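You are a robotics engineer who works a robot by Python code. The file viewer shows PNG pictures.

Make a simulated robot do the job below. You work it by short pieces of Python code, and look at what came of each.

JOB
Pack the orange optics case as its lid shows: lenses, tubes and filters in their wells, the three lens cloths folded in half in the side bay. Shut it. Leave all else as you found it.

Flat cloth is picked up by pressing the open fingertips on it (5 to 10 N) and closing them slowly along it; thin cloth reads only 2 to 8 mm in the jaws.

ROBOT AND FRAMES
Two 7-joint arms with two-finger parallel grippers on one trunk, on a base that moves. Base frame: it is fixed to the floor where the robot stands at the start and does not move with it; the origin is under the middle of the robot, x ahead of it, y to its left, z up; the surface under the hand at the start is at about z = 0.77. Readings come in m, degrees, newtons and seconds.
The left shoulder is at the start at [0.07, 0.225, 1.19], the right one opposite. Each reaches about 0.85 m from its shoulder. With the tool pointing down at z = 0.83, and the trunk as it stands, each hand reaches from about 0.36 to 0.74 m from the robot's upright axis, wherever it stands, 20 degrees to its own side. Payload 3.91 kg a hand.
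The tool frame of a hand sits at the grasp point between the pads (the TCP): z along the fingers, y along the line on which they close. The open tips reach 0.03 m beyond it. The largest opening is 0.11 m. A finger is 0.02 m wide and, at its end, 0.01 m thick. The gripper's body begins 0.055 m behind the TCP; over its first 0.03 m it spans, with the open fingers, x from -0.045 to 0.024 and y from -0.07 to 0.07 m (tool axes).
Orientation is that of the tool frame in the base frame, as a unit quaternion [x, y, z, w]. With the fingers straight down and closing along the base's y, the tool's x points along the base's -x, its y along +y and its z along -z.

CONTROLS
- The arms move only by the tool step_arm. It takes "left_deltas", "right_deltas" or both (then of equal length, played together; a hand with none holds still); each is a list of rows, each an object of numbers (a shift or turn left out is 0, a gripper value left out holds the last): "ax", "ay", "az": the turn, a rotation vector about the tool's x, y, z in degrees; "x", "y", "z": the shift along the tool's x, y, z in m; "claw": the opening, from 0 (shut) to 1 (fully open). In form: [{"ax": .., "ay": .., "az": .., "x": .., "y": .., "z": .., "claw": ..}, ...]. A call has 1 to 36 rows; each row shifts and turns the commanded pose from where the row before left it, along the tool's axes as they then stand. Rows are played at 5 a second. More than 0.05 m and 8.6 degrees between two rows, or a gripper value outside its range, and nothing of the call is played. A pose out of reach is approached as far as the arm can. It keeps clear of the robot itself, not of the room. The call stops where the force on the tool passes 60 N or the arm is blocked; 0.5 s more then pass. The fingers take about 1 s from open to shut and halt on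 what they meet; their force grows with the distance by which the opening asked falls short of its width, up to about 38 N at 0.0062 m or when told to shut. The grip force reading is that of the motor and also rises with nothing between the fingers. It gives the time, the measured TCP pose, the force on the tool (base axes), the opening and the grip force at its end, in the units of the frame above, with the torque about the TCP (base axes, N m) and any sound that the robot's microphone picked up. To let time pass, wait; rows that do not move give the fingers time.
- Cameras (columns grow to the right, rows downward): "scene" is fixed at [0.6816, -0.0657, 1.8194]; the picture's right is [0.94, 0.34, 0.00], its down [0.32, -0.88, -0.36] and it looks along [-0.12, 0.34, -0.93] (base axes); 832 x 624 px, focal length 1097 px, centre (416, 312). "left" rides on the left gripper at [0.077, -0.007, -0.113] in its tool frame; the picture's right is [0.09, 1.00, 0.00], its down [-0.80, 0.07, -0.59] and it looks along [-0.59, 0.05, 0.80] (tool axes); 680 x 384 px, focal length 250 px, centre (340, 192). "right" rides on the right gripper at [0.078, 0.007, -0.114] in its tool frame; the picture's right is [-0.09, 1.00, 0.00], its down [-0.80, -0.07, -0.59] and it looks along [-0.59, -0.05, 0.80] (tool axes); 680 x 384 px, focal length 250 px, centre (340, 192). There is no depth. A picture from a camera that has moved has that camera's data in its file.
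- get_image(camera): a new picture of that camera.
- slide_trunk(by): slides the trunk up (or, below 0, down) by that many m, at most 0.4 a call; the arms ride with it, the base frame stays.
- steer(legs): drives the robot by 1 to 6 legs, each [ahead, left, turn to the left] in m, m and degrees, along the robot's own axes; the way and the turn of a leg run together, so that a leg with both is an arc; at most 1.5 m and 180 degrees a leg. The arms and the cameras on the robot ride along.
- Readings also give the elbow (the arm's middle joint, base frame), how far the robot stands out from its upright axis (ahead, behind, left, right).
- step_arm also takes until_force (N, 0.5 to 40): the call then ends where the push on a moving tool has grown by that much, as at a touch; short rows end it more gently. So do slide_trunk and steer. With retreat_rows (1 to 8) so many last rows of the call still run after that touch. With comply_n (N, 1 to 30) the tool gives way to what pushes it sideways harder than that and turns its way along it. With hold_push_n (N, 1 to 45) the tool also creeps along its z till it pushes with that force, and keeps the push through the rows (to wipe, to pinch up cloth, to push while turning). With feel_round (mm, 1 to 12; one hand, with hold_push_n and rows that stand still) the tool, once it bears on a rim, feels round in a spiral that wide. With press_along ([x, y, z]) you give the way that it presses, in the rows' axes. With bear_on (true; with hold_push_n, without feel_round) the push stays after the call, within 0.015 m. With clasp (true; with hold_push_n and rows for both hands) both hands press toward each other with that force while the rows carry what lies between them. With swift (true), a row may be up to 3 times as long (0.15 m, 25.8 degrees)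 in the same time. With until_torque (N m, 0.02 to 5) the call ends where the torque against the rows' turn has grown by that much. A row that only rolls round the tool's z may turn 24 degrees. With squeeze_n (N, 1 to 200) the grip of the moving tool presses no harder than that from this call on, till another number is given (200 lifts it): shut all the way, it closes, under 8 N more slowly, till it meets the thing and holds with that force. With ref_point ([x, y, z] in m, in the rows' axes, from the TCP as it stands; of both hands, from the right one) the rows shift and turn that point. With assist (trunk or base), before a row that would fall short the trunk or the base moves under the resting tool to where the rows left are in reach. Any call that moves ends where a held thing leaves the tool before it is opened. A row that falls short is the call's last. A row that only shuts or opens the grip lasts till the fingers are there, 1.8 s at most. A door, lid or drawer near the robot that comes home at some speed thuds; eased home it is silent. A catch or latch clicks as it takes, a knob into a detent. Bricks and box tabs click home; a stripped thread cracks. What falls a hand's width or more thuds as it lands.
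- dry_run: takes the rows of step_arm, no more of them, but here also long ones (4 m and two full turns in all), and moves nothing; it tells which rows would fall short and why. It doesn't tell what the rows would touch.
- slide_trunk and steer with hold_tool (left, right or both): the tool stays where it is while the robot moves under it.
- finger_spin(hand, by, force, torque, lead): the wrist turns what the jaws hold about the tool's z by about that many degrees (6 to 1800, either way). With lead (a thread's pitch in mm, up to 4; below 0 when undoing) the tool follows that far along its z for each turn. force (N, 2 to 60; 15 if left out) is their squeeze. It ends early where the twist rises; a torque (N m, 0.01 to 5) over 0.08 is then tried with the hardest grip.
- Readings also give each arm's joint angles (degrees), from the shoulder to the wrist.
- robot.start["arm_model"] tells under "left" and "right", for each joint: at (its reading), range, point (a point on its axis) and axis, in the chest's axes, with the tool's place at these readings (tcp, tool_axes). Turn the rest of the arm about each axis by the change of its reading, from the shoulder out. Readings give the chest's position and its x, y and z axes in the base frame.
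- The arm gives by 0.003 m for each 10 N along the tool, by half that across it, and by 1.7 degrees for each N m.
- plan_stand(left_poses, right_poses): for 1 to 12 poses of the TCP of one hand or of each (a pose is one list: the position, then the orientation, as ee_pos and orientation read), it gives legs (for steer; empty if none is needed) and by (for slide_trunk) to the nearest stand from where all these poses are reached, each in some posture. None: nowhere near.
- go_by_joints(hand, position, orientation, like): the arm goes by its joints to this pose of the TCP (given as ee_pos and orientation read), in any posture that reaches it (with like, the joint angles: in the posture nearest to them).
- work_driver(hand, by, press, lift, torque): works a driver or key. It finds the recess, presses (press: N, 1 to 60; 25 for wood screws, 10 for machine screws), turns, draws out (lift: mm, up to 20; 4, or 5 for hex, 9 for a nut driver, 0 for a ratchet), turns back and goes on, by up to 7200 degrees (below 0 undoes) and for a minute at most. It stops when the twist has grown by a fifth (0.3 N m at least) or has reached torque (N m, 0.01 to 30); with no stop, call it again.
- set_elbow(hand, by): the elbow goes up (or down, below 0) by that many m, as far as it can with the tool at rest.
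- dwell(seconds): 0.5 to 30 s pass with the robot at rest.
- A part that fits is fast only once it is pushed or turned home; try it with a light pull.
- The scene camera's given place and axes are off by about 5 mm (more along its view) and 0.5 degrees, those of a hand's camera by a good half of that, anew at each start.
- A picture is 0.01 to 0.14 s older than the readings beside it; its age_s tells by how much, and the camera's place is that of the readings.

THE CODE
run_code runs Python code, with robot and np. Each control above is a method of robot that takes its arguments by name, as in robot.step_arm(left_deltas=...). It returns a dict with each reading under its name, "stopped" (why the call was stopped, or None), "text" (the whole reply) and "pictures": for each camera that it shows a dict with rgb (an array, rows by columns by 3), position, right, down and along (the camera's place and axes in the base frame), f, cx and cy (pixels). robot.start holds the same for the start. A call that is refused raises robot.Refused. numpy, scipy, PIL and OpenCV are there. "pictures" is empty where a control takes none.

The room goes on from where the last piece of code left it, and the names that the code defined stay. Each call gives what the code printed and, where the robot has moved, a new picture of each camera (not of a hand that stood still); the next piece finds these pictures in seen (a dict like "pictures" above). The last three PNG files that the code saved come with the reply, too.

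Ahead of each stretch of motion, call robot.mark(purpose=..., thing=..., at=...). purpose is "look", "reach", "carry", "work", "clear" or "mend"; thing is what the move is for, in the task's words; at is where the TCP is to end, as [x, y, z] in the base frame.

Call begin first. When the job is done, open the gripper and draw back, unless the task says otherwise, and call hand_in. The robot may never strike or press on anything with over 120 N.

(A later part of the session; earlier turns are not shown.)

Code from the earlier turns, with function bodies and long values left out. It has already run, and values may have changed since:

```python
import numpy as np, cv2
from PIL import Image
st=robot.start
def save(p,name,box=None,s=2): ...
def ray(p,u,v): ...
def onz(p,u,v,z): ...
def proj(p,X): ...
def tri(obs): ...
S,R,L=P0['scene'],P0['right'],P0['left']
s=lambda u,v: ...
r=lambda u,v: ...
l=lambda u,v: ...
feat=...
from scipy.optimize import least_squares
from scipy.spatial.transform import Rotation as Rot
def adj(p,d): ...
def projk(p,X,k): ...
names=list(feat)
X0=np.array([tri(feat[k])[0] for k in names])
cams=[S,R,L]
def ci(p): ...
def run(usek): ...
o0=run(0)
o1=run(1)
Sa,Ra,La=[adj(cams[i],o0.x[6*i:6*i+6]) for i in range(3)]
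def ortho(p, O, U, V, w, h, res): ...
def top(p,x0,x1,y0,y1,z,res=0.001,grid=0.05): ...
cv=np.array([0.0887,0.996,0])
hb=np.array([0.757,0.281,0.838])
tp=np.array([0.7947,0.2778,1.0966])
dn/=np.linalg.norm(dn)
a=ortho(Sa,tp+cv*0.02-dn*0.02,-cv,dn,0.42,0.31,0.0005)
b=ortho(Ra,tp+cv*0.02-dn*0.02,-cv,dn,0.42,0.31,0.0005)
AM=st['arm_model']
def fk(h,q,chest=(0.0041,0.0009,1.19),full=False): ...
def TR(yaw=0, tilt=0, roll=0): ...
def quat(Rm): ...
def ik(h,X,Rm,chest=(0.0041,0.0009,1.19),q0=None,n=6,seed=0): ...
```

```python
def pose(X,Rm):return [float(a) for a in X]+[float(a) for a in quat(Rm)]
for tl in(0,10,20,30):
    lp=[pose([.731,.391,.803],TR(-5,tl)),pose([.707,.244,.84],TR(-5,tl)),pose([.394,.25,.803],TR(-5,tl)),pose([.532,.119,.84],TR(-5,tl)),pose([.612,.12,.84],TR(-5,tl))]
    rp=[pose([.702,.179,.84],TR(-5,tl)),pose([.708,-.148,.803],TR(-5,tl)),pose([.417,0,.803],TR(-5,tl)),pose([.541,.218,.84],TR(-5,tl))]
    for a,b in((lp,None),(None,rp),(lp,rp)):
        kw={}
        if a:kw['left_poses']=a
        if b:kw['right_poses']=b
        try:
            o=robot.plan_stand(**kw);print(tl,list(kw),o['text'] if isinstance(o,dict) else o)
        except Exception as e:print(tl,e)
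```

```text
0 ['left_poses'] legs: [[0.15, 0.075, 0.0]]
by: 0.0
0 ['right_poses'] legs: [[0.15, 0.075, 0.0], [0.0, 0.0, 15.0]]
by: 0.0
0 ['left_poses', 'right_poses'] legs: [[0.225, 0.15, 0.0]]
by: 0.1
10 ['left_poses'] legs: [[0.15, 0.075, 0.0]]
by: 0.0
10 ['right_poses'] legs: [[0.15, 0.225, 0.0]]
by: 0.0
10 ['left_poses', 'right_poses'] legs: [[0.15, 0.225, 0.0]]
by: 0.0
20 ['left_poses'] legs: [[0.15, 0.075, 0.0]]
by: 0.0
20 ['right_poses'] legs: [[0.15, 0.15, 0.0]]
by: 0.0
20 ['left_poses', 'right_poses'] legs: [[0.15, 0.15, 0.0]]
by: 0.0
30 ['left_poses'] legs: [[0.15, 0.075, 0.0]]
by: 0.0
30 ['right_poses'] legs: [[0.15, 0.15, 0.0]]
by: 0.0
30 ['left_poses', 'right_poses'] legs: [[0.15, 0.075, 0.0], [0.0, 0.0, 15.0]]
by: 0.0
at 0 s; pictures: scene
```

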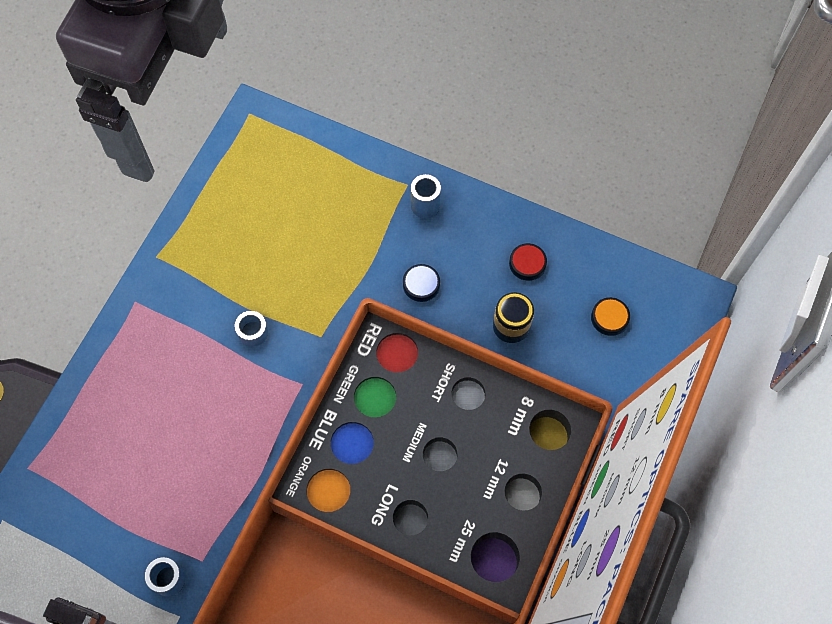

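```python
import time
def rodr(a,t):
    K=np.array([[0,-a[2],a[1]],[a[2],0,-a[0]],[-a[1],a[0],0]]);return np.eye(3)+np.sin(t)*K+(1-np.cos(t))*K@K
MD={h:dict(p=np.array(AM[h]['point']),a=np.array(AM[h]['axis'])/np.linalg.norm(AM[h]['axis'],axis=1)[:,None],at=np.array(AM[h]['at']),tcp=np.array(AM[h]['tcp']),ax=np.array(AM[h]['tool_axes']).T,rg=np.array(AM[h]['range'])) for h in AM}
def fkj(h,q):
    m=MD[h];Rm=np.eye(3);t=np.zeros(3);P=np.zeros((7,3));A=np.zeros((7,3))
    for i in range(7):
        P[i]=Rm@m['p'][i]+t;A[i]=Rm@m['a'][i]
        Ri=rodr(m['a'][i],np.radians(q[i]-m['at'][i]));t=t+Rm@(m['p'][i]-Ri@m['p'][i]);Rm=Rm@Ri
    X=Rm@m['tcp']+t
    return X,Rm@m['ax'],np.vstack([np.cross(A,X-P).T,A.T]),P
def ik1(h,X,Rm,q,it=80,mg=2):
    rg=MD[h]['rg'];q=np.clip(np.array(q,float),rg[:,0]+mg,rg[:,1]-mg);W=np.array([1,1,1,.2,.2,.2])
    for k in range(it):
        a,b,J,P=fkj(h,q);e=np.r_[X-a,cv2.Rodrigues(Rm@b.T)[0].ravel()]*W
        if np.linalg.norm(e)<2e-4:break
        J=J*W[:,None];free=np.ones(7,bool)
        for _ in range(3):
            Jf=J*free;dq=np.degrees(Jf.T@np.linalg.solve(Jf@Jf.T+4e-4*np.eye(6),e))
            bad=((q<=rg[:,0]+mg+1e-6)&(dq<0))|((q>=rg[:,1]-mg-1e-6)&(dq>0))
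            if not bad.any():break
            free&=~bad
        dq*=min(1,15/max(np.abs(dq).max(),1e-9));q=np.clip(q+dq,rg[:,0]+mg,rg[:,1]-mg)
    return np.linalg.norm(e),q
def ikg(h,X,Rm,chest,yaw=0,n=8):
    Rc=Rot.from_euler('z',yaw,degrees=True).as_matrix();X=Rc.T@(np.array(X)-np.array(chest));Rm=Rc.T@Rm
    rs=np.random.RandomState(1);rg=MD[h]['rg'];best=(9,None)
    seeds=[MD['right']['at']*[1,1,1,1,1,1,1],[90,10,-135,60,-50,40,140],[90,10,135,60,50,40,-140],[60,10,0,60,0,-60,0]]+[rs.uniform(rg[:,0],rg[:,1]) for _ in range(n)]
    for s_ in seeds:
        e,q=ik1(h,X,Rm,s_)
        if e<best[0]:best=(e,q)
        if e<5e-4:break
    return round(best[0]*1000,1),np.round(best[1]).astype(int).tolist()
t0=time.time()
for h,nm,X in [('left','f_or',[.731,.391,.803]),('left','w8',[.707,.244,.84]),('right','w12',[.702,.179,.84]),('right','fg',[.708,-.148,.803])]:
    for tl in(0,15,25):
        for ch in((0.004,0,1.19),(0.004,0,1.05),(0.06,0.1,1.05)):
            print(nm,tl,ch,ikg(h,X,TR(-5,tl),ch,n=3))
print(time.time()-t0)
```

```text
f_or 0 (0.004, 0, 1.19) (np.float64(37.4), [62, 13, 7, 19, 0, -76, -19])
f_or 0 (0.004, 0, 1.05) (np.float64(45.3), [78, 14, 3, 11, 0, -87, -19])
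f_or 0 (0.06, 0.1, 1.05) (np.float64(0.0), [56, 5, 6, 52, -8, -108, -5])
f_or 15 (0.004, 0, 1.19) (np.float64(4.9), [67, 14, 12, 7, 0, -60, -23])
f_or 15 (0.004, 0, 1.05) (np.float64(0.1), [64, 14, 12, 36, -14, -87, -10])
f_or 15 (0.06, 0.1, 1.05) (np.float64(0.1), [114, 25, -145, 65, -44, 29, 132])
f_or 25 (0.004, 0, 1.19) (np.float64(0.1), [85, 24, -144, 30, -22, 30, 126])
f_or 25 (0.004, 0, 1.05) (np.float64(0.0), [106, 30, -145, 47, -34, 31, 122])
f_or 25 (0.06, 0.1, 1.05) (np.float64(0.0), [118, 32, -145, 76, -36, 15, 135])
w8 0 (0.004, 0, 1.19) (np.float64(0.1), [65, 2, 1, 20, -4, -85, -3])
w8 0 (0.004, 0, 1.05) (np.float64(0.1), [67, 2, 2, 38, -4, -105, -3])
w8 0 (0.06, 0.1, 1.05) (np.float64(0.1), [113, 1, -145, 49, -59, 51, 136])
w8 15 (0.004, 0, 1.19) (np.float64(0.1), [96, 14, -145, 46, -37, 29, 136])
w8 15 (0.004, 0, 1.05) (np.float64(0.1), [113, 15, -145, 54, -46, 37, 134])
w8 15 (0.06, 0.1, 1.05) (np.float64(0.0), [119, 14, -138, 73, -49, 27, 148])
w8 25 (0.004, 0, 1.19) (np.float64(0.0), [100, 20, -144, 60, -29, 14, 140])
w8 25 (0.004, 0, 1.05) (np.float64(0.1), [117, 23, -143, 68, -39, 21, 139])
w8 25 (0.06, 0.1, 1.05) (np.float64(0.1), [121, 19, -137, 83, -44, 12, 152])
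w12 0 (0.004, 0, 1.19) (np.float64(102.1), [56, -21, -17, 33, -26, -74, 62])
w12 0 (0.004, 0, 1.05) (np.float64(105.7), [104, -21, -145, 30, -32, 53, 170])
w12 0 (0.06, 0.1, 1.05) (np.float64(27.9), [109, -21, -145, 37, -48, 57, 170])
w12 15 (0.004, 0, 1.19) (np.float64(74.1), [56, -21, -33, 32, -18, -66, 63])
w12 15 (0.004, 0, 1.05) (np.float64(79.7), [66, -21, -21, 37, -40, -80, 78])
w12 15 (0.06, 0.1, 1.05) (np.float64(3.9), [56, -21, -23, 54, -6, -99, 42])
w12 25 (0.004, 0, 1.19) (np.float64(56.2), [56, -21, -43, 32, -13, -61, 64])
w12 25 (0.004, 0, 1.05) (np.float64(51.3), [74, -21, -40, 29, -45, -67, 92])
w12 25 (0.06, 0.1, 1.05) (np.float64(0.2), [110, -18, -128, 49, -60, 18, 168])
fg 0 (0.004, 0, 1.19) (np.float64(8.2), [69, -6, -3, 7, 0, -74, 12])
fg 0 (0.004, 0, 1.05) (np.float64(0.2), [67, -7, -4, 32, 6, -100, 7])
fg 0 (0.06, 0.1, 1.05) (np.float64(0.1), [109, 13, -145, 50, -59, 46, 136])
fg 15 (0.004, 0, 1.19) (np.float64(0.2), [88, -1, -145, 33, -41, 29, 152])
fg 15 (0.004, 0, 1.05) (np.float64(0.0), [107, 3, -143, 48, -48, 33, 152])
fg 15 (0.06, 0.1, 1.05) (np.float64(0.1), [117, 23, -143, 73, -47, 23, 149])
fg 25 (0.004, 0, 1.19) (np.float64(0.1), [93, 5, -143, 50, -35, 10, 157])
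fg 25 (0.004, 0, 1.05) (np.float64(0.0), [111, 9, -140, 63, -44, 16, 157])
fg 25 (0.06, 0.1, 1.05) (np.float64(0.0), [119, 28, -143, 84, -42, 8, 152])
2.9289040565490723
at 0 s; pictures: none, as the robot has not moved
```

```python
def iku(h,X,Rm,chest,yaw=0,mg=4):
    Rc=Rot.from_euler('z',yaw,degrees=True).as_matrix();X=Rc.T@(np.array(X)-np.array(chest));Rm=Rc.T@Rm
    best=(9,None)
    for s_ in([110,10,-135,60,-50,40,130],[110,10,-135,60,-50,40,50],[140,30,-130,100,-60,40,100]):
        e,q=ik1(h,X,Rm,s_,mg=mg)
        if e<best[0]:best=(e,q)
        if e<5e-4:break
    return round(best[0]*1000,1),np.round(best[1]).astype(int).tolist()
T=[('left','l8',[.639,.348,.835],-5,15),('left','w8',[.707,.244,.85],-5,15),
('right','l12',[.58,-.158,.83],10,20),('right','w12',[.702,.179,.85],15,20),('right','w12up',[.69,.179,.92],15,20),
('right','l25',[.507,-.177,.84],10,15),('right','w25',[.696,.113,.85],15,15),
('left','tA',[.509,.448,.83],-25,10),('left','wlong',[.612,.121,.85],-35,10),
('left','tB',[.394,.251,.81],-25,0),('left','wshort',[.623,.252,.85],-35,0),
('right','tC',[.417,0,.82],25,10),('right','wmed',[.618,.186,.85],35,10),
('left','fred',[.633,.42,.807],-60,0),('left','wred',[.546,.267,.847],-80,0),
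('left','fblue',[.537,.359,.807],-60,0),('left','wblue',[.537,.168,.847],-70,0),
('left','for',[.731,.391,.807],-60,0),('left','wor',[.532,.119,.847],-70,0),
('right','fg',[.708,-.148,.807],60,0),('right','wg',[.541,.218,.847],70,0)]
for ch,yw in(((0.06,0.12,1.08),0),((0.08,0.14,1.10),0),((0.08,0.12,1.10),5),((0.10,0.14,1.12),0)):
    print(ch,yw,[(n,iku(h,X,TR(y,t),ch,yw)[0].item()) for h,n,X,y,t in T if iku(h,X,TR(y,t),ch,yw)[0]>0.6])
for h,n,X,y,t in T:print(n,iku(h,X,TR(y,t),(0.08,0.14,1.10),0))
# averaged scene picture
def avg(cam,n=6):
    ps=[robot.get_image(camera=cam) for i in range(n)]
    ps=[p['pictures'][cam] if 'pictures' in p else p for p in ps]
    q=dict(ps[-1]);q['rgb']=np.mean([p['rgb'].astype(float) for p in ps],0).round().astype(np.uint8);return q
S0=avg('scene');L0=avg('left');R0=avg('right')
save(S0,'a.png',(280,230,660,600),4)
```

```text
(0.06, 0.12, 1.08) 0 [('for', 1.2)]
(0.08, 0.14, 1.1) 0 []
(0.08, 0.12, 1.1) 5 [('for', 0.7)]
(0.1, 0.14, 1.12) 0 []
l8 (np.float64(0.0), [119, 35, -134, 97, -52, 8, 145])
w8 (np.float64(0.0), [112, 14, -129, 74, -54, 17, 149])
l12 (np.float64(0.0), [128, 59, -143, 112, -50, -2, 128])
w12 (np.float64(0.0), [109, -4, -126, 65, -52, 15, 150])
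w12up (np.float64(0.0), [117, -2, -123, 70, -56, 20, 151])
l25 (np.float64(0.0), [136, 73, -143, 123, -64, -3, 125])
w25 (np.float64(0.1), [111, 5, -128, 71, -52, 19, 146])
tA (np.float64(0.1), [133, 67, -143, 119, -62, 4, 112])
wlong (np.float64(0.0), [116, 4, -125, 85, -51, 21, 139])
tB (np.float64(0.0), [120, 29, -127, 134, -57, 5, 163])
wshort (np.float64(0.0), [120, 13, -136, 85, -54, 32, 125])
tC (np.float64(0.0), [124, 39, -132, 139, -55, -4, 156])
wmed (np.float64(0.0), [115, -1, -125, 79, -52, 23, 139])
fred (np.float64(0.0), [116, 32, -143, 83, -54, 27, 79])
wred (np.float64(0.0), [130, 18, -142, 107, -44, 27, 92])
fblue (np.float64(0.0), [124, 35, -143, 109, -52, 17, 96])
wblue (np.float64(0.0), [125, 7, -132, 100, -48, 28, 111])
for (np.float64(0.1), [102, 13, -143, 46, -58, 43, 70])
wor (np.float64(0.0), [123, 0, -128, 95, -49, 30, 115])
fg (np.float64(0.1), [107, 20, -143, 56, -57, 38, 70])
wg (np.float64(0.2), [121, -10, -127, 84, -50, 34, 116])
at 0 s; pictures: a.png
```

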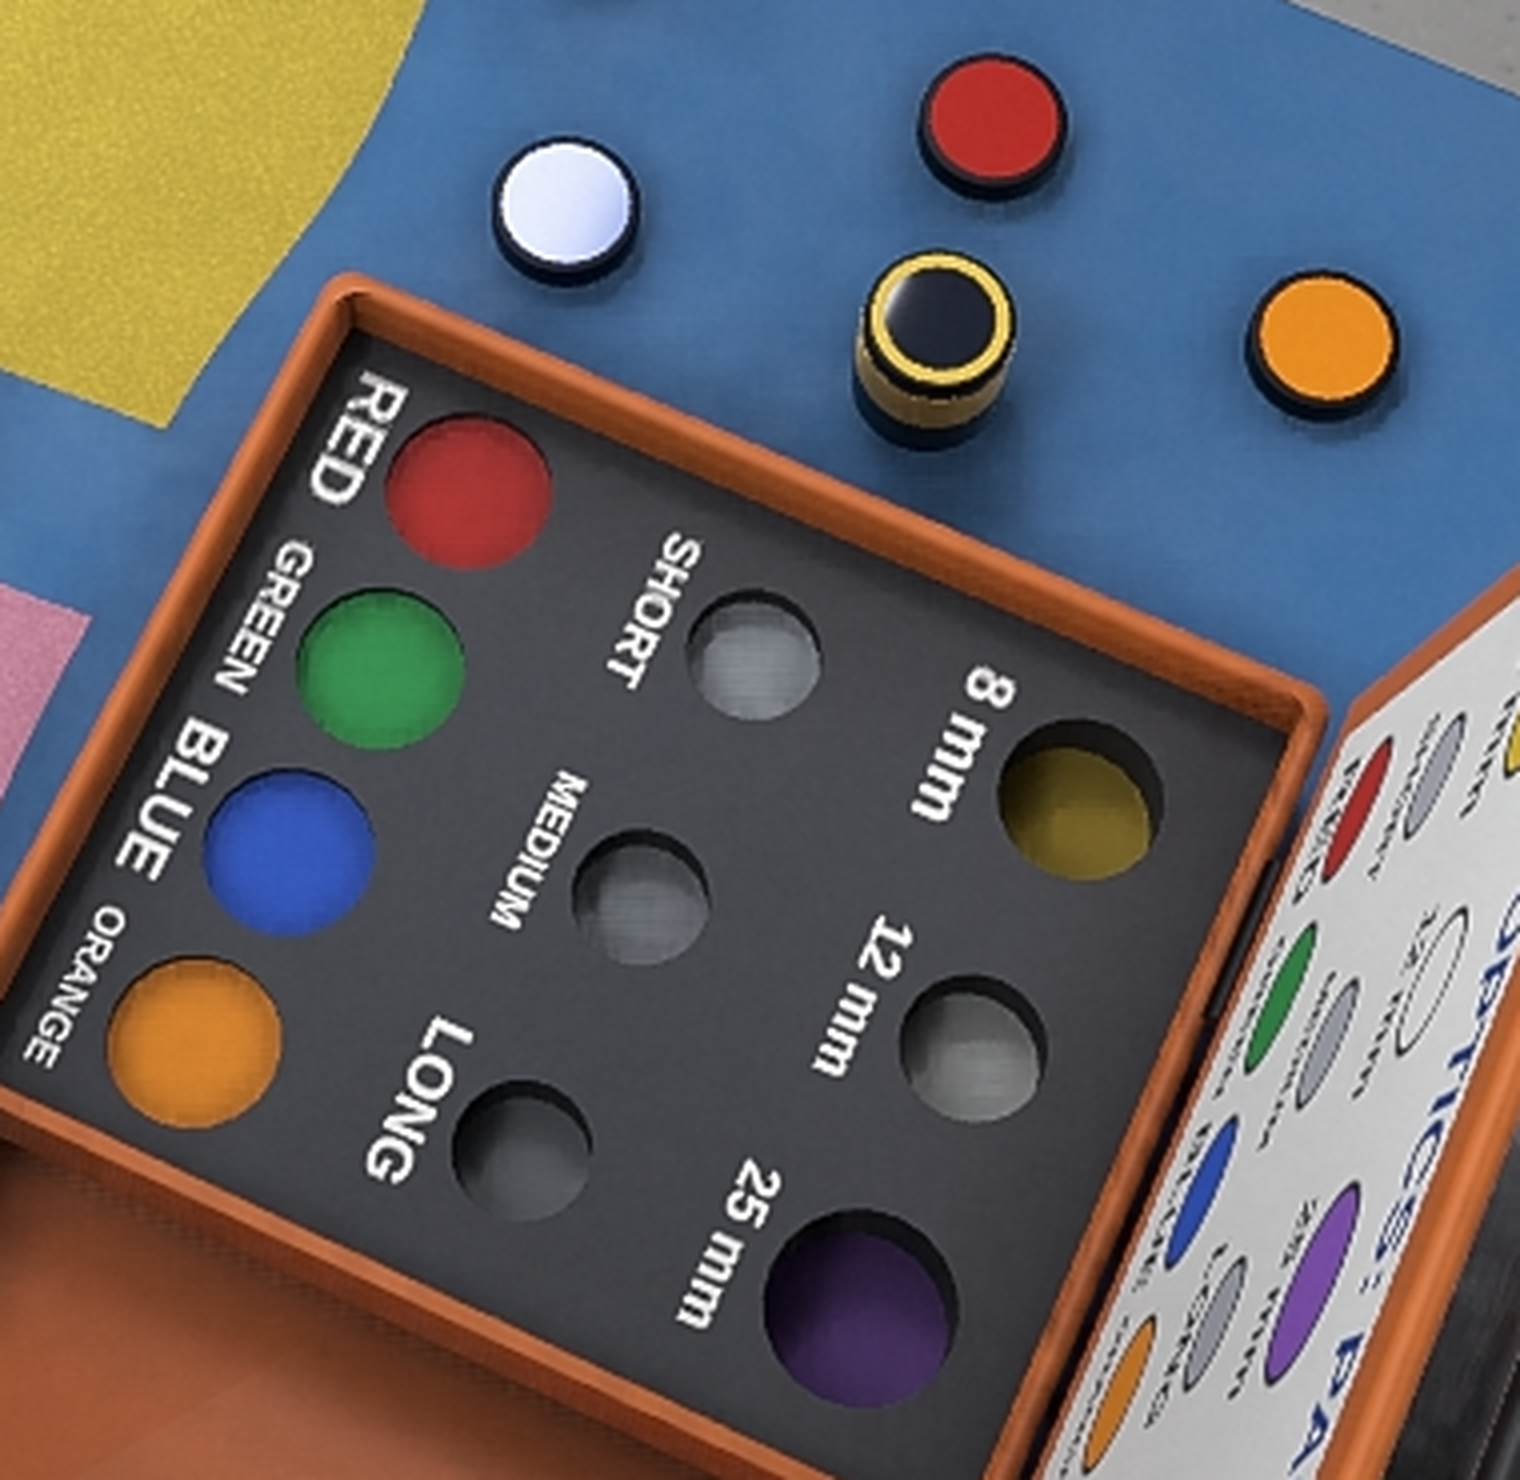

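```python
from scipy.ndimage import map_coordinates, gaussian_filter1d
CAL={}
def Rc_(p):return np.array([p['right'],p['down'],p['along']],float).T
for i,c in enumerate(['scene','right','left']):
    Rc=Rc_(cams[i]);CAL[c]=np.r_[Rc.T@o0.x[6*i:6*i+3],Rc.T@o0.x[6*i+3:6*i+6]]
def cal(p,c,d=None):
    d=CAL[c] if d is None else d
    Rc=Rc_(p);q=dict(p);q['position']=np.array(p['position'])+Rc@d[:3];R2=Rc@cv2.Rodrigues(np.array(d[3:6],float))[0]
    q['right'],q['down'],q['along']=R2.T;return q
Xb=dict(zip(names,o0.x[21:].reshape(-1,3)))
rad=dict(w_red=.0203,w_green=.0203,w_blue=.0203,w_orange=.0203,w_short=.0165,w_med=.0165,w_long=.0165,w_8=.0203,w_12=.0178,w_25=.0232,
 f_red=.0165,f_orange=.0165,f_blue=.0165,f_green=.0165,l_8=.0125,l_12=.0105,l_25=.015,t_A=.0105,t_B=.0105,t_C=.0105)
C={k:np.r_[Xb[k],rad[k]] for k in rad}
for k in C:
    if k[0]=='w':C[k][2]=.8143
    if k[0]=='f':C[k][2]=.7825
def back(p,uv,z):
    d=np.array(p['along'])+np.outer((uv[:,0]-p['cx'])/p['f'],p['right'])+np.outer((uv[:,1]-p['cy'])/p['f'],p['down'])
    o=np.array(p['position']);return o+d*((z-o[2])/d[:,2])[:,None]
def edges(p,c,mode,win=2.5,n=48):
    im=p['rgb'].astype(float);out=[]
    for t in np.linspace(0,2*np.pi,n,endpoint=False):
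        e=np.array([np.cos(t),np.sin(t),0]);a=proj(p,c[:3]+e*c[3]);tg=proj(p,c[:3]+e*c[3]+np.array([-e[1],e[0],0])*1e-3)-a
        nr=np.array([tg[1],-tg[0]]);nr/=np.linalg.norm(nr)
        if nr@(a-proj(p,c[:3]))<0:nr=-nr
        sN=np.arange(win+1,-win-1.01,-0.25);uv=a+sN[:,None]*nr
        if uv.min()<1 or uv[:,0].max()>im.shape[1]-2 or uv[:,1].max()>im.shape[0]-2:continue
        pr=np.stack([map_coordinates(im[...,j],[uv[:,1]-0.5+PO,uv[:,0]-0.5+PO],order=1) for j in range(3)],1)
        pr=gaussian_filter1d(pr,2,axis=0,mode='nearest');gv=np.gradient(pr,axis=0)*4;g=np.linalg.norm(gv,axis=1)
        lum=gv.sum(1)
        pk=[i for i in range(4,len(g)-4) if g[i]>=g[i-1] and g[i]>g[i+1] and g[i]>7]
        if mode=='up':pk=[i for i in pk if lum[i]>0]
        if mode=='down':pk=[i for i in pk if lum[i]<0]
        if not pk:continue
        i=pk[0] if mode=='first' else max(pk,key=lambda i:g[i])
        d=0.5*(g[i-1]-g[i+1])/(g[i-1]-2*g[i]+g[i+1]);out.append(a+(sN[i]-0.25*d)*nr)
    return np.array(out).reshape(-1,2)
PO=0.0
MODE=lambda k:{'w':'first','f':'up','l':'down','t':'down'}[k[0]]
def cres(p,c,uv):
    X=back(p,uv,c[2]);v=X-c[:3];v/=np.linalg.norm(v,axis=1)[:,None];Q=c[:3]+v*c[3]
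    a=proj(p,Q);tg=proj(p,Q+np.c_[-v[:,1],v[:,0],0*v[:,0]]*1e-4)-a;nr=np.c_[tg[:,1],-tg[:,0]];nr/=np.linalg.norm(nr,axis=1)[:,None]
    return ((uv-a)*nr).sum(1)
def fit1(p,c,mode,free=(0,1),wins=(4,2.5,2)):
    c=np.array(c,float);free=list(free)
    for w in wins:
        uv=edges(p,c,mode,w)
        if len(uv)<10:return c,uv,9
        def f(x):
            cc=c.copy();cc[free]=x/1000;return cres(p,cc,uv)
        o=least_squares(f,c[free]*1000,loss='cauchy',f_scale=.4);c[free]=o.x/1000
    ok=np.abs(o.fun)<.8
    return c,uv[ok],float(np.sqrt(np.mean(o.fun[ok]**2)))
VIEWS=[]
def addview(p,cam,keys,vb=True):
    q=cal(p,cam);ob={}
    for k in keys:
        c,uv,e=fit1(q,C[k],MODE(k),free=(0,1,3),wins=(2.5,2,2))
        if len(uv)>=16 and abs(c[3]-C[k][3])<.0015:ob[k]=uv
        if vb:print(cam,k,np.round((c-C[k])*1000,1),len(uv),round(e,2),k in ob)
    VIEWS.append((cam,p,ob))
def bundle():
    ks=[k for k in C if any(k in v[2] for v in VIEWS)];cs=['scene','right','left']
    x0=np.r_[np.concatenate([CAL[c] for c in cs]),np.concatenate([C[k] for k in ks]),np.zeros(6*len(VIEWS))]*1000
    def f(x):
        x=x/1000;out=[];cc=dict(zip(ks,x[18:18+4*len(ks)].reshape(-1,4)));dv=x[18+4*len(ks):].reshape(-1,6)
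        for (cam,p,ob),d in zip(VIEWS,dv):
            i=cs.index(cam);q=cal(p,cam,x[6*i:6*i+6]+d)
            for k,uv in ob.items():out.append(cres(q,cc[k],uv)/1.0)
            out.append(d/(np.array([.0004]*3+[.001]*3) if cam!='scene' else 1e-5))
        for i in range(3):
            s_=1 if i==0 else .6;out.append(x[6*i:6*i+6]/(np.array([.004]*3+[.007]*3)*s_))
        for g in 'wf':
            z=np.array([cc[k][2] for k in ks if k[0]==g]);out.append((z-z.mean())/.0001)
        for k in ks:out.append((cc[k]-C[k])/.02)
        return np.concatenate(out)
    o=least_squares(f,x0,max_nfev=15);x=o.x/1000
    for i,c in enumerate(cs):CAL[c]=x[6*i:6*i+6];print(c,np.round(CAL[c][:3]*1000,1),np.round(np.degrees(CAL[c][3:]),2))
    for k,c in zip(ks,x[18:18+4*len(ks)].reshape(-1,4)):C[k]=c
    print('rms',np.sqrt(np.mean(o.fun**2)));print({k:np.round(C[k],4).tolist() for k in ks})
    print(np.round(o.x[18+4*len(ks):].reshape(-1,6),1)[-3:])
def circ(c,n=60):
    t=np.linspace(0,2*np.pi,n);return np.c_[c[0]+c[3]*np.cos(t),c[1]+c[3]*np.sin(t),c[2]+0*t]
def show(p,cam,name,box=None,s=3,cs=None,pts=(),flip=None):
    q=cal(p,cam);im=p['rgb'];box=box or (0,0,im.shape[1],im.shape[0])
    im=cv2.resize(im[box[1]:box[3],box[0]:box[2]],None,fx=s,fy=s,interpolation=cv2.INTER_CUBIC)
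    for c in (C.values() if cs is None else cs):
        X=circ(c,40)
        if ((X-q['position'])@q['along']).min()<.02:continue
        for u in (proj(q,X)-box[:2])*s-.5:
            if np.abs(u).max()<1e4:cv2.circle(im,(int(round(u[0])),int(round(u[1]))),1,(0,255,255),-1)
    for X in pts:
        u=(proj(q,X)-box[:2])*s-.5;cv2.drawMarker(im,(int(round(u[0])),int(round(u[1]))),(255,0,255),cv2.MARKER_CROSS,10,1)
    if flip:im=im[::-1,::-1]
    Image.fromarray(np.ascontiguousarray(im)).save(name)
W=[k for k in C if k[0]=='w']
addview(S0,'scene',W+['f_red','f_orange','f_blue','l_8','t_A','t_B','t_C'])
addview(R0,'right',[k for k in W if k!='w_25']+['f_red','f_orange','f_green','l_8','l_12','l_25'])
addview(L0,'left',list(C))
bundle()
show(S0,'scene','a.png',(130,160,660,620),3);show(R0,'right','b.png',(290,20,640,180),5);show(L0,'left','c.png',(90,40,440,220),5)
```

```text
scene w_red [-0.4  0.2  0.  -0. ] 47 0.15 True
scene w_green [-0.1  0.3  0.  -0. ] 47 0.18 True
scene w_blue [-0.2  0.3  0.   0. ] 46 0.18 True
scene w_orange [-0.2  0.1  0.   0. ] 48 0.26 True
scene w_short [ 0.1 -0.   0.  -0.2] 47 0.22 True
scene w_med [ 0.2  0.2  0.  -0.3] 43 0.19 True
scene w_long [-0.2  0.2  0.  -0.3] 42 0.16 True
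scene w_8 [ 0.4 -0.1  0.  -0.7] 48 0.16 True
scene w_12 [ 0.3  0.3  0.  -0.6] 48 0.16 True
scene w_25 [ 0.2  0.4  0.  -1.1] 46 0.16 True
scene f_red [ 0.2 -0.1  0.   0.1] 48 0.12 True
scene f_orange [ 0.5 -0.4  0.   0.1] 48 0.13 True
scene f_blue [0.5 0.4 0.  0.1] 48 0.14 True
scene l_8 [-0.2  0.5  0.   1.1] 43 0.18 True
scene t_A [0.3 0.1 0.  0.4] 48 0.18 True
scene t_B [0.3 0.1 0.  0.4] 48 0.16 True
scene t_C [-0.2 -0.2  0.   0.6] 48 0.11 True
right w_red [1.  1.1 0.  0.1] 46 0.2 True
right w_green [1.5 1.4 0.  0.2] 48 0.22 True
right w_blue [1.4 1.3 0.  0.1] 44 0.16 True
right w_orange [1.4 1.3 0.  0.2] 42 0.26 True
right w_short [ 1.5  0.7  0.  -0.3] 47 0.22 True
right w_med [ 1.6  0.8  0.  -0.4] 45 0.17 True
right w_long [ 1.3  0.7  0.  -0.3] 43 0.13 True
right w_8 [ 1.7  0.6  0.  -1. ] 48 0.17 True
right w_12 [ 1.3  0.7  0.  -0.7] 46 0.13 True
right f_red [ 0.5 -0.6  0.   0.1] 33 0.2 True
right f_orange [ 0.7 -0.8  0.   0.3] 48 0.14 True
right f_green [ 2.4 -0.3  0.  -0.1] 48 0.1 True
right l_8 [1.3 1.8 0.  0.4] 48 0.17 True
right l_12 [1.2 0.7 0.  0.1] 48 0.06 True
right l_25 [1.7 0.6 0.  0.9] 48 0.08 True
left w_red [-0.5  0.1  0.  -0.6] 35 0.2 True
left w_green [2.  0.  0.  0.6] 45 0.22 True
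left w_blue [-0.2  0.4  0.  -1. ] 39 0.16 True
left w_orange [ 0.3  0.1  0.  -0.6] 48 0.19 True
left w_short [ 2.1 -0.   0.   0.2] 41 0.26 True
left w_med [ 2.   0.3  0.  -0.3] 41 0.19 True
left w_long [ 1.9 -0.3  0.  -0.3] 38 0.19 True
left w_8 [ 2.2  0.   0.  -0.8] 45 0.17 True
left w_12 [ 2.2 -0.   0.  -0.6] 41 0.16 True
left w_25 [ 2.9 -0.2  0.  -1.4] 45 0.12 True
left f_red [ 0.5 -0.1  0.   0.1] 39 0.14 True
left f_orange [0.9 0.1 0.  0.5] 48 0.12 True
left f_blue [ 0.6  0.3  0.  -0.3] 48 0.11 True
left f_green [ 3.9 -2.5  0.  -0. ] 47 0.18 True
left l_8 [1.6 0.7 0.  0.1] 48 0.08 True
left l_12 [ 2.3 -2.5  0.  -0.2] 48 0.1 True
left l_25 [ 2.2 -2.6  0.   0.9] 48 0.12 True
left t_A [ 1.1  0.4  0.  -0.1] 48 0.07 True
left t_B [0.8 0.4 0.  0.1] 48 0.09 True
left t_C [ 0.9 -0.7  0.   0.2] 48 0.1 True
scene [ 1.5 -2.4  2.8] [ 0.39  0.16 -0.05]
right [-0.  -0.1  4.5] [-0.15 -0.36  0.02]
left [-1.   0.2 -5.5] [ 0.11 -0.07 -0.  ]
rms 0.23432045888219305
{'w_red': [0.5456, 0.2681, 0.8136, 0.0202], 'w_green': [0.5416, 0.2187, 0.8137, 0.0204], 'w_blue': [0.5371, 0.1692, 0.8136, 0.0202], 'w_orange': [0.5327, 0.1197, 0.8136, 0.0203], 'w_short': [0.6243, 0.2522, 0.8137, 0.0163], 'w_med': [0.6187, 0.1869, 0.8136, 0.0162], 'w_long': [0.613, 0.1215, 0.8136, 0.0162], 'w_8': [0.7085, 0.2449, 0.8136, 0.0196], 'w_12': [0.7029, 0.1796, 0.8136, 0.0172], 'w_25': [0.6972, 0.1143, 0.8137, 0.0221], 'f_red': [0.6338, 0.4213, 0.7802, 0.0166], 'f_orange': [0.7318, 0.392, 0.7802, 0.0167], 'f_blue': [0.5375, 0.3609, 0.7802, 0.0166], 'f_green': [0.7114, -0.1496, 0.7802, 0.0165], 'l_8': [0.6397, 0.3489, 0.8161, 0.0134], 'l_12': [0.5804, -0.1585, 0.8108, 0.0105], 'l_25': [0.508, -0.1776, 0.8213, 0.0159], 't_A': [0.5102, 0.4491, 0.8098, 0.0108], 't_B': [0.3941, 0.2524, 0.7907, 0.0109], 't_C': [0.4174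, -0.0022, 0.8015, 0.011]}
[[ 0.  -0.   0.   0.   0.  -0. ]
 [-0.  -0.   0.1 -0.1 -0.4  0. ]
 [-0.   0.  -0.2  0.1 -0.1 -0. ]]
at 0 s; pictures: a.png, b.png, c.png
```

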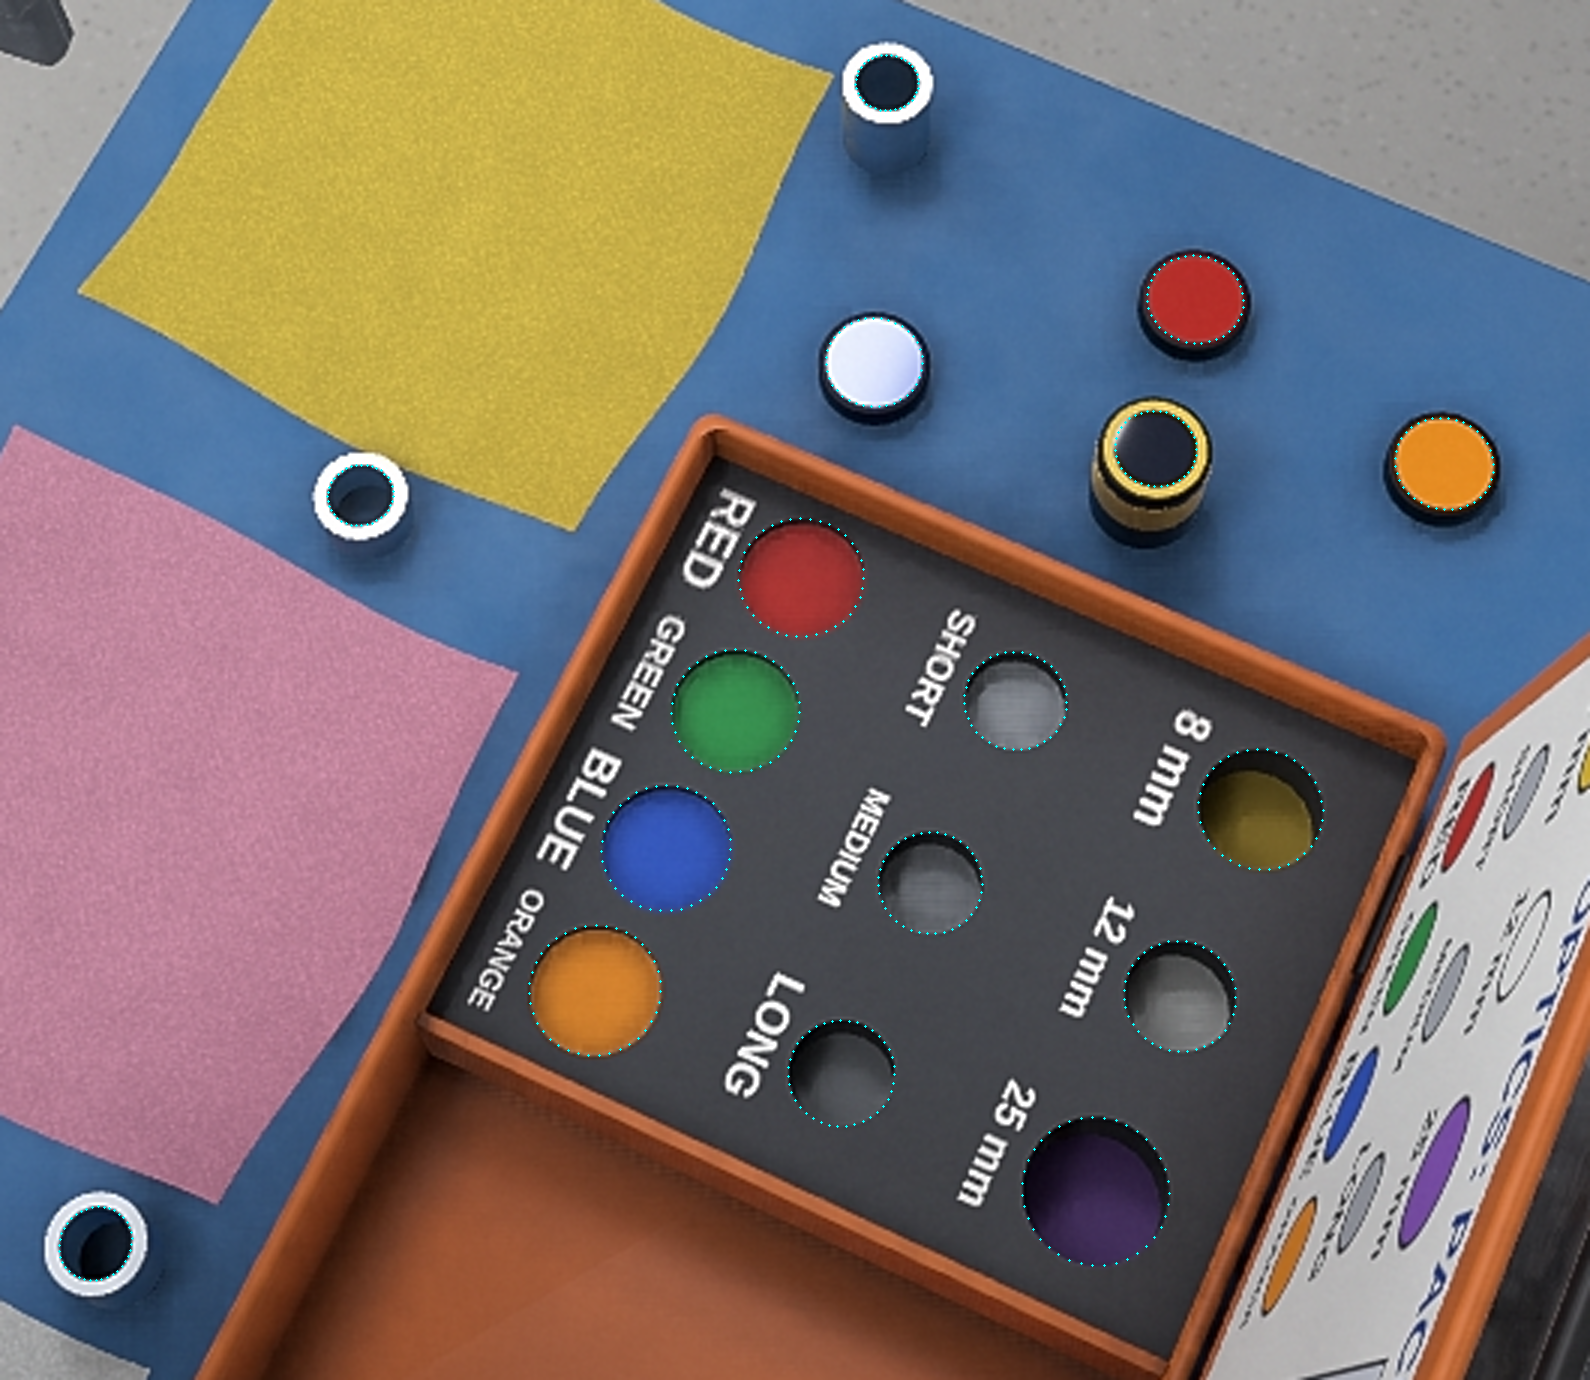

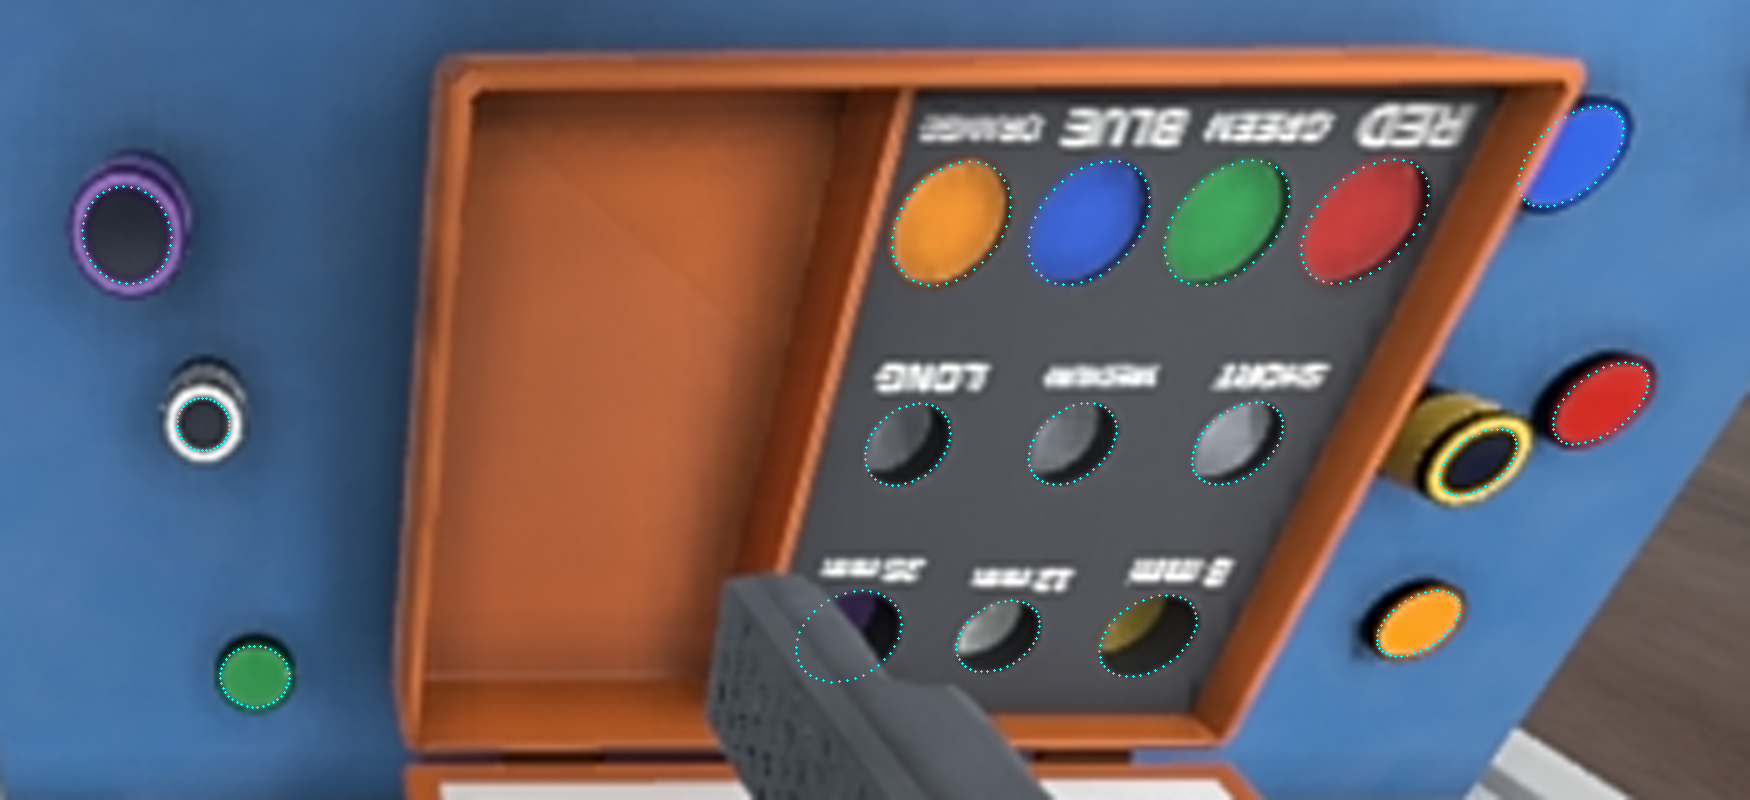

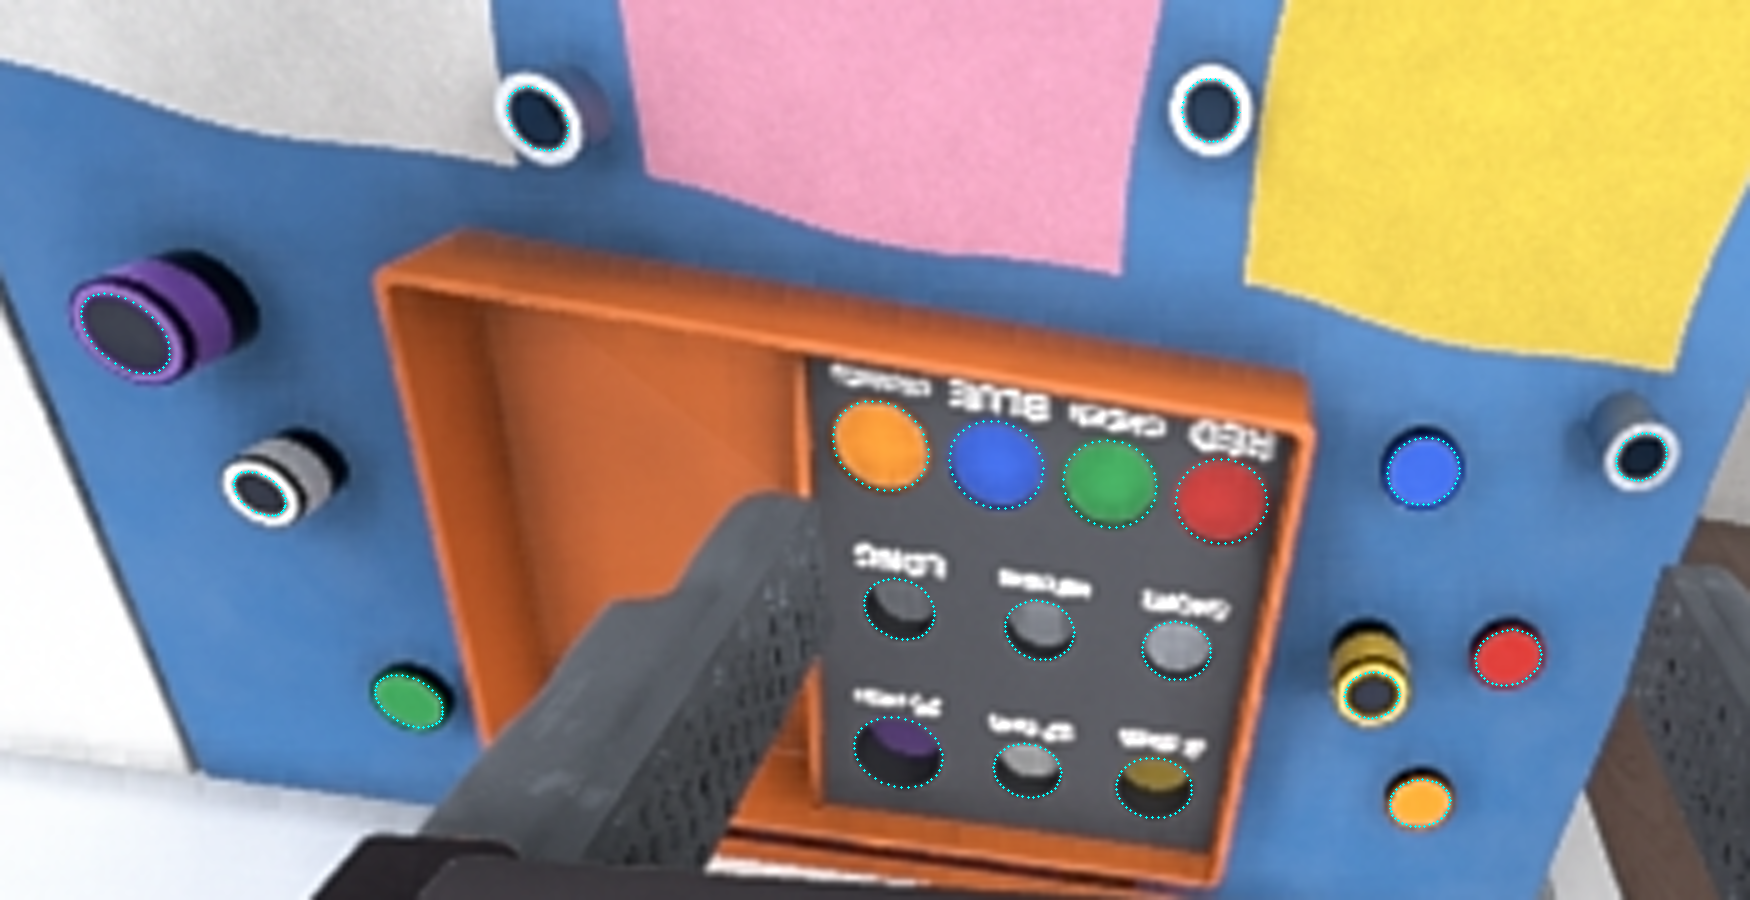

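```python
from scipy.spatial.transform import Slerp
ST=dict(st)
def upd(o,show_=True):
    for k,v in o.items():
        if k not in('pictures',):ST[k]=v
    if show_:
        print('t',o.get('time'),'stopped:',o.get('stopped'),[l for l in o['text'].split('\n') if any(w in l.lower() for w in('sound','heard','click','thud','short','bump','crawl','note'))])
        for h in('left','right'):
            if h+'_ee_pos' in o:print(' ',h,np.round(o[h+'_ee_pos'],4),'F',o[h+'_wrist_force'],'op',o[h+'_opening'],'gf',o[h+'_gripper_force'],'q',np.round(o[h+'_joint angles']).astype(int).tolist())
    return o
def cur(h):return np.array(ST[h+'_ee_pos'],float),Rot.from_quat(ST[h+'_orientation']).as_matrix()
def dense(h,wps,blend=0.04,start=None):
    """wps: list of (X,R|None,claw|None). Polyline with rounded corners; returns arc samples."""
    X0,R0_=start or cur(h);Ps=[X0];Rs=[R0_];Cs=[None]
    for X,Rm,c in wps:Ps.append(np.array(X,float));Rs.append(Rs[-1] if Rm is None else Rm);Cs.append(c)
    Ps=np.array(Ps);n=len(Ps);sl=Slerp(np.arange(n),Rot.from_matrix(Rs))
    u=np.linspace(0,n-1,200*(n-1)+1);P=np.stack([np.interp(u,np.arange(n),Ps[:,j]) for j in range(3)],1)
    Ls=np.linalg.norm(np.diff(Ps,axis=0),axis=1)+1e-9
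    for i in range(1,n-1):
        b=min(blend if np.isscalar(blend) else blend[i-1],.5*Ls[i-1],.5*Ls[i]);a,c=b/Ls[i-1],b/Ls[i]
        if b<1e-4:continue
        A=Ps[i]+(Ps[i-1]-Ps[i])*a;B=Ps[i]+(Ps[i+1]-Ps[i])*c;m=(u>=i-a)&(u<=i+c)
        t=np.interp(u[m],[i-a,i,i+c],[0,.5,1])[:,None];P[m]=(1-t)**2*A+2*t*(1-t)*Ps[i]+t**2*B
    return u,P,sl(u),Cs
def plan(h,wps,v=0.04,w=7.0,blend=0.04,n=None,start=None):
    u,P,Rr,Cs=dense(h,wps,blend,start)
    dl=np.linalg.norm(np.diff(P,axis=0),axis=1)/v;da=np.degrees((Rr[:-1].inv()*Rr[1:]).magnitude())/w
    s_=np.r_[0,np.cumsum(np.maximum(dl,da)+1e-9)]
    N=n or max(2,int(np.ceil(s_[-1]+1.5)))
    k=np.arange(N)+.5;sp=np.minimum(1,np.minimum(k,N-k)/1.6);f=np.r_[0,np.cumsum(sp)]/sp.sum()
    ui=np.interp(f*s_[-1],s_,u);Pi=np.stack([np.interp(ui,u,P[:,j]) for j in range(3)],1);Ri=Slerp(u,Rr)(np.clip(ui,0,u[-1]))
    cl=[Cs[min(len(Cs)-1,int(np.floor(x+1e-6))+1)] for x in ui[:-1]]
    return torows(Pi,Ri.as_matrix(),cl)
def torows(Pi,Rm,cl=None):
    rows=[]
    for i in range(len(Pi)-1):
        d=Rm[i].T@(Pi[i+1]-Pi[i]);a=np.degrees(Rot.from_matrix(Rm[i].T@Rm[i+1]).as_rotvec())
        r_=dict(x=float(d[0]),y=float(d[1]),z=float(d[2]),ax=float(a[0]),ay=float(a[1]),az=float(a[2]))
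        if cl is not None and cl[i] is not None:r_['claw']=float(np.clip(cl[i]/0.11,0,1))
        rows.append(r_)
    return rows
def both(lw,rw,**k):
    a=plan('left',lw,**k);b=plan('right',rw,**k);N=max(len(a),len(b))
    return dict(left_deltas=plan('left',lw,n=N,**k),right_deltas=plan('right',rw,n=N,**k))
def dry(**kw):
    o=robot.dry_run(**kw);print(o['text']);return o
def go(h,wps,v=0.04,w=7.0,blend=0.04,pad=0,check=True,**kw):
    rows=plan(h,wps,v,w,blend)+[{} for _ in range(pad)]
    rows=[r_ if r_ else {'x':0.0} for r_ in rows]
    return upd(robot.step_arm(**{h+'_deltas':rows},**kw))
def mark(p,t,at):robot.mark(purpose=p,thing=t,at=[float(round(a,4)) for a in at])
ch=np.array([0.069,0.125,1.09])
for X in([.60,.36,.95],[.57,.38,1.0]):
    e,q=iku('left',X,TR(-5,15),ch);print(e,q)
    q0=np.array(st['left_joint angles'])
    for t in np.linspace(0,1,7):
        a,b,J,P=fkj('left',q0+(np.array(q)-q0)*t);print(np.round(a+ch,3),np.round(b[:,2],2),np.round(P[3]+ch,2))
o=dry(left_deltas=plan('left',[([.55,.23,1.05],TR(-5,15),None),([.64,.12,.95],TR(-5,15),None)]))
```

```text
0.0 [137, 42, -133, 104, -64, 19, 143]
[0.451 0.392 1.113] [ 0.01 -0.   -1.  ] [0.17 0.51 1.34]
[0.441 0.511 1.107] [ 0.22 -0.23 -0.95] [0.09 0.58 1.27]
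[0.453 0.541 1.04 ] [ 0.32 -0.46 -0.83] [0.08 0.63 1.18]
[0.499 0.478 0.977] [ 0.27 -0.63 -0.73] [0.14 0.65 1.1 ]
[0.54  0.377 0.946] [ 0.14 -0.64 -0.76] [0.22 0.64 1.09]
[0.563 0.319 0.93 ] [ 0.1  -0.43 -0.9 ] [0.29 0.6  1.15]
[0.598 0.36  0.948] [ 0.25 -0.02 -0.97] [0.3  0.54 1.25]
0.1 [147, 46, -133, 108, -70, 24, 140]
[0.451 0.392 1.113] [ 0.01 -0.   -1.  ] [0.17 0.51 1.34]
[0.434 0.509 1.114] [ 0.22 -0.22 -0.95] [0.09 0.58 1.27]
[0.441 0.537 1.056] [ 0.33 -0.46 -0.83] [0.07 0.63 1.18]
[0.484 0.477 1.004] [ 0.28 -0.63 -0.72] [0.13 0.65 1.11]
[0.522 0.384 0.985] [ 0.15 -0.64 -0.75] [0.21 0.64 1.1 ]
[0.543 0.331 0.98 ] [ 0.12 -0.43 -0.89] [0.27 0.61 1.17]
[0.57  0.374 1.004] [ 0.26 -0.03 -0.96] [0.26 0.55 1.27]
left hand would fall short: row 10, 11, 12 (row 10: joint 1, 2 at its end (1 is at the shoulder); short by 0.04 m and 0.0 degrees; another posture of the arm reaches the last pose; with assist the robot looks for a place from which the rows are in reach)
at 0 s; pictures: scene
```

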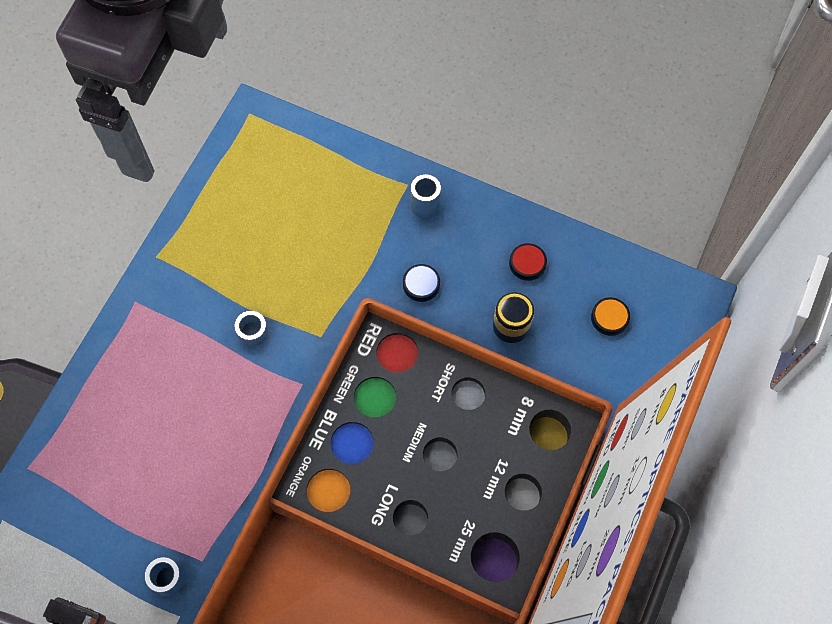

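```python
mark('reach','8 mm lens',[.455,.394,1.21])
o=upd(robot.steer(legs=[[0.065,0.125,0.0]]));print(o['text'])
```

```text
t 1.9 stopped: None []
  left [0.4546 0.3948 1.2101] F [1.3, -1.0, 0.2] op 0.1098 gf 0.1 q [-5, 145, 33, 110, -84, 58, 133]
  right [ 0.5667 -0.0035  1.2052] F [0.9, 0.8, 2.0] op 0.1098 gf 0.1 q [152, 12, -136, 83, -77, 62, 142]
time: 1.9
left_ee_pos: [0.4546, 0.3948, 1.2101]
left_orientation: [0.001, 1.0, -0.002, -0.001]
left_wrist_force: [1.3, -1.0, 0.2]
left_moment: [0.26, 0.18, -0.01]
left_opening: 0.1098
left_gripper_force: 0.1
left_joint angles: [-5.0, 145.0, 32.8, 109.6, -83.9, 58.0, 132.8]
left_elbow: [0.174, 0.513, 1.44]
right_ee_pos: [0.5667, -0.0035, 1.2052]
right_orientation: [0.0, 1.0, -0.001, -0.002]
right_wrist_force: [0.9, 0.8, 2.0]
right_moment: [-0.27, 0.18, -0.04]
right_opening: 0.1098
right_gripper_force: 0.1
right_joint angles: [151.6, 11.5, -135.5, 82.6, -77.2, 61.9, 142.5]
right_elbow: [0.289, -0.146, 1.444]
trunk travel left (down, up): [-0.685, 0.255]
robot x, y, heading: [0.066, 0.1286, -0.2]
stands out: [0.55, 0.26, 0.47, 0.35]
chest position: [0.0693, 0.1268, 1.19]
chest axes: [[1.0, 0.0001, -0.0038], [-0.0001, 1.0, -0.0012], [0.0038, 0.0012, 1.0]]
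at 2 s; pictures: scene, right, left
```

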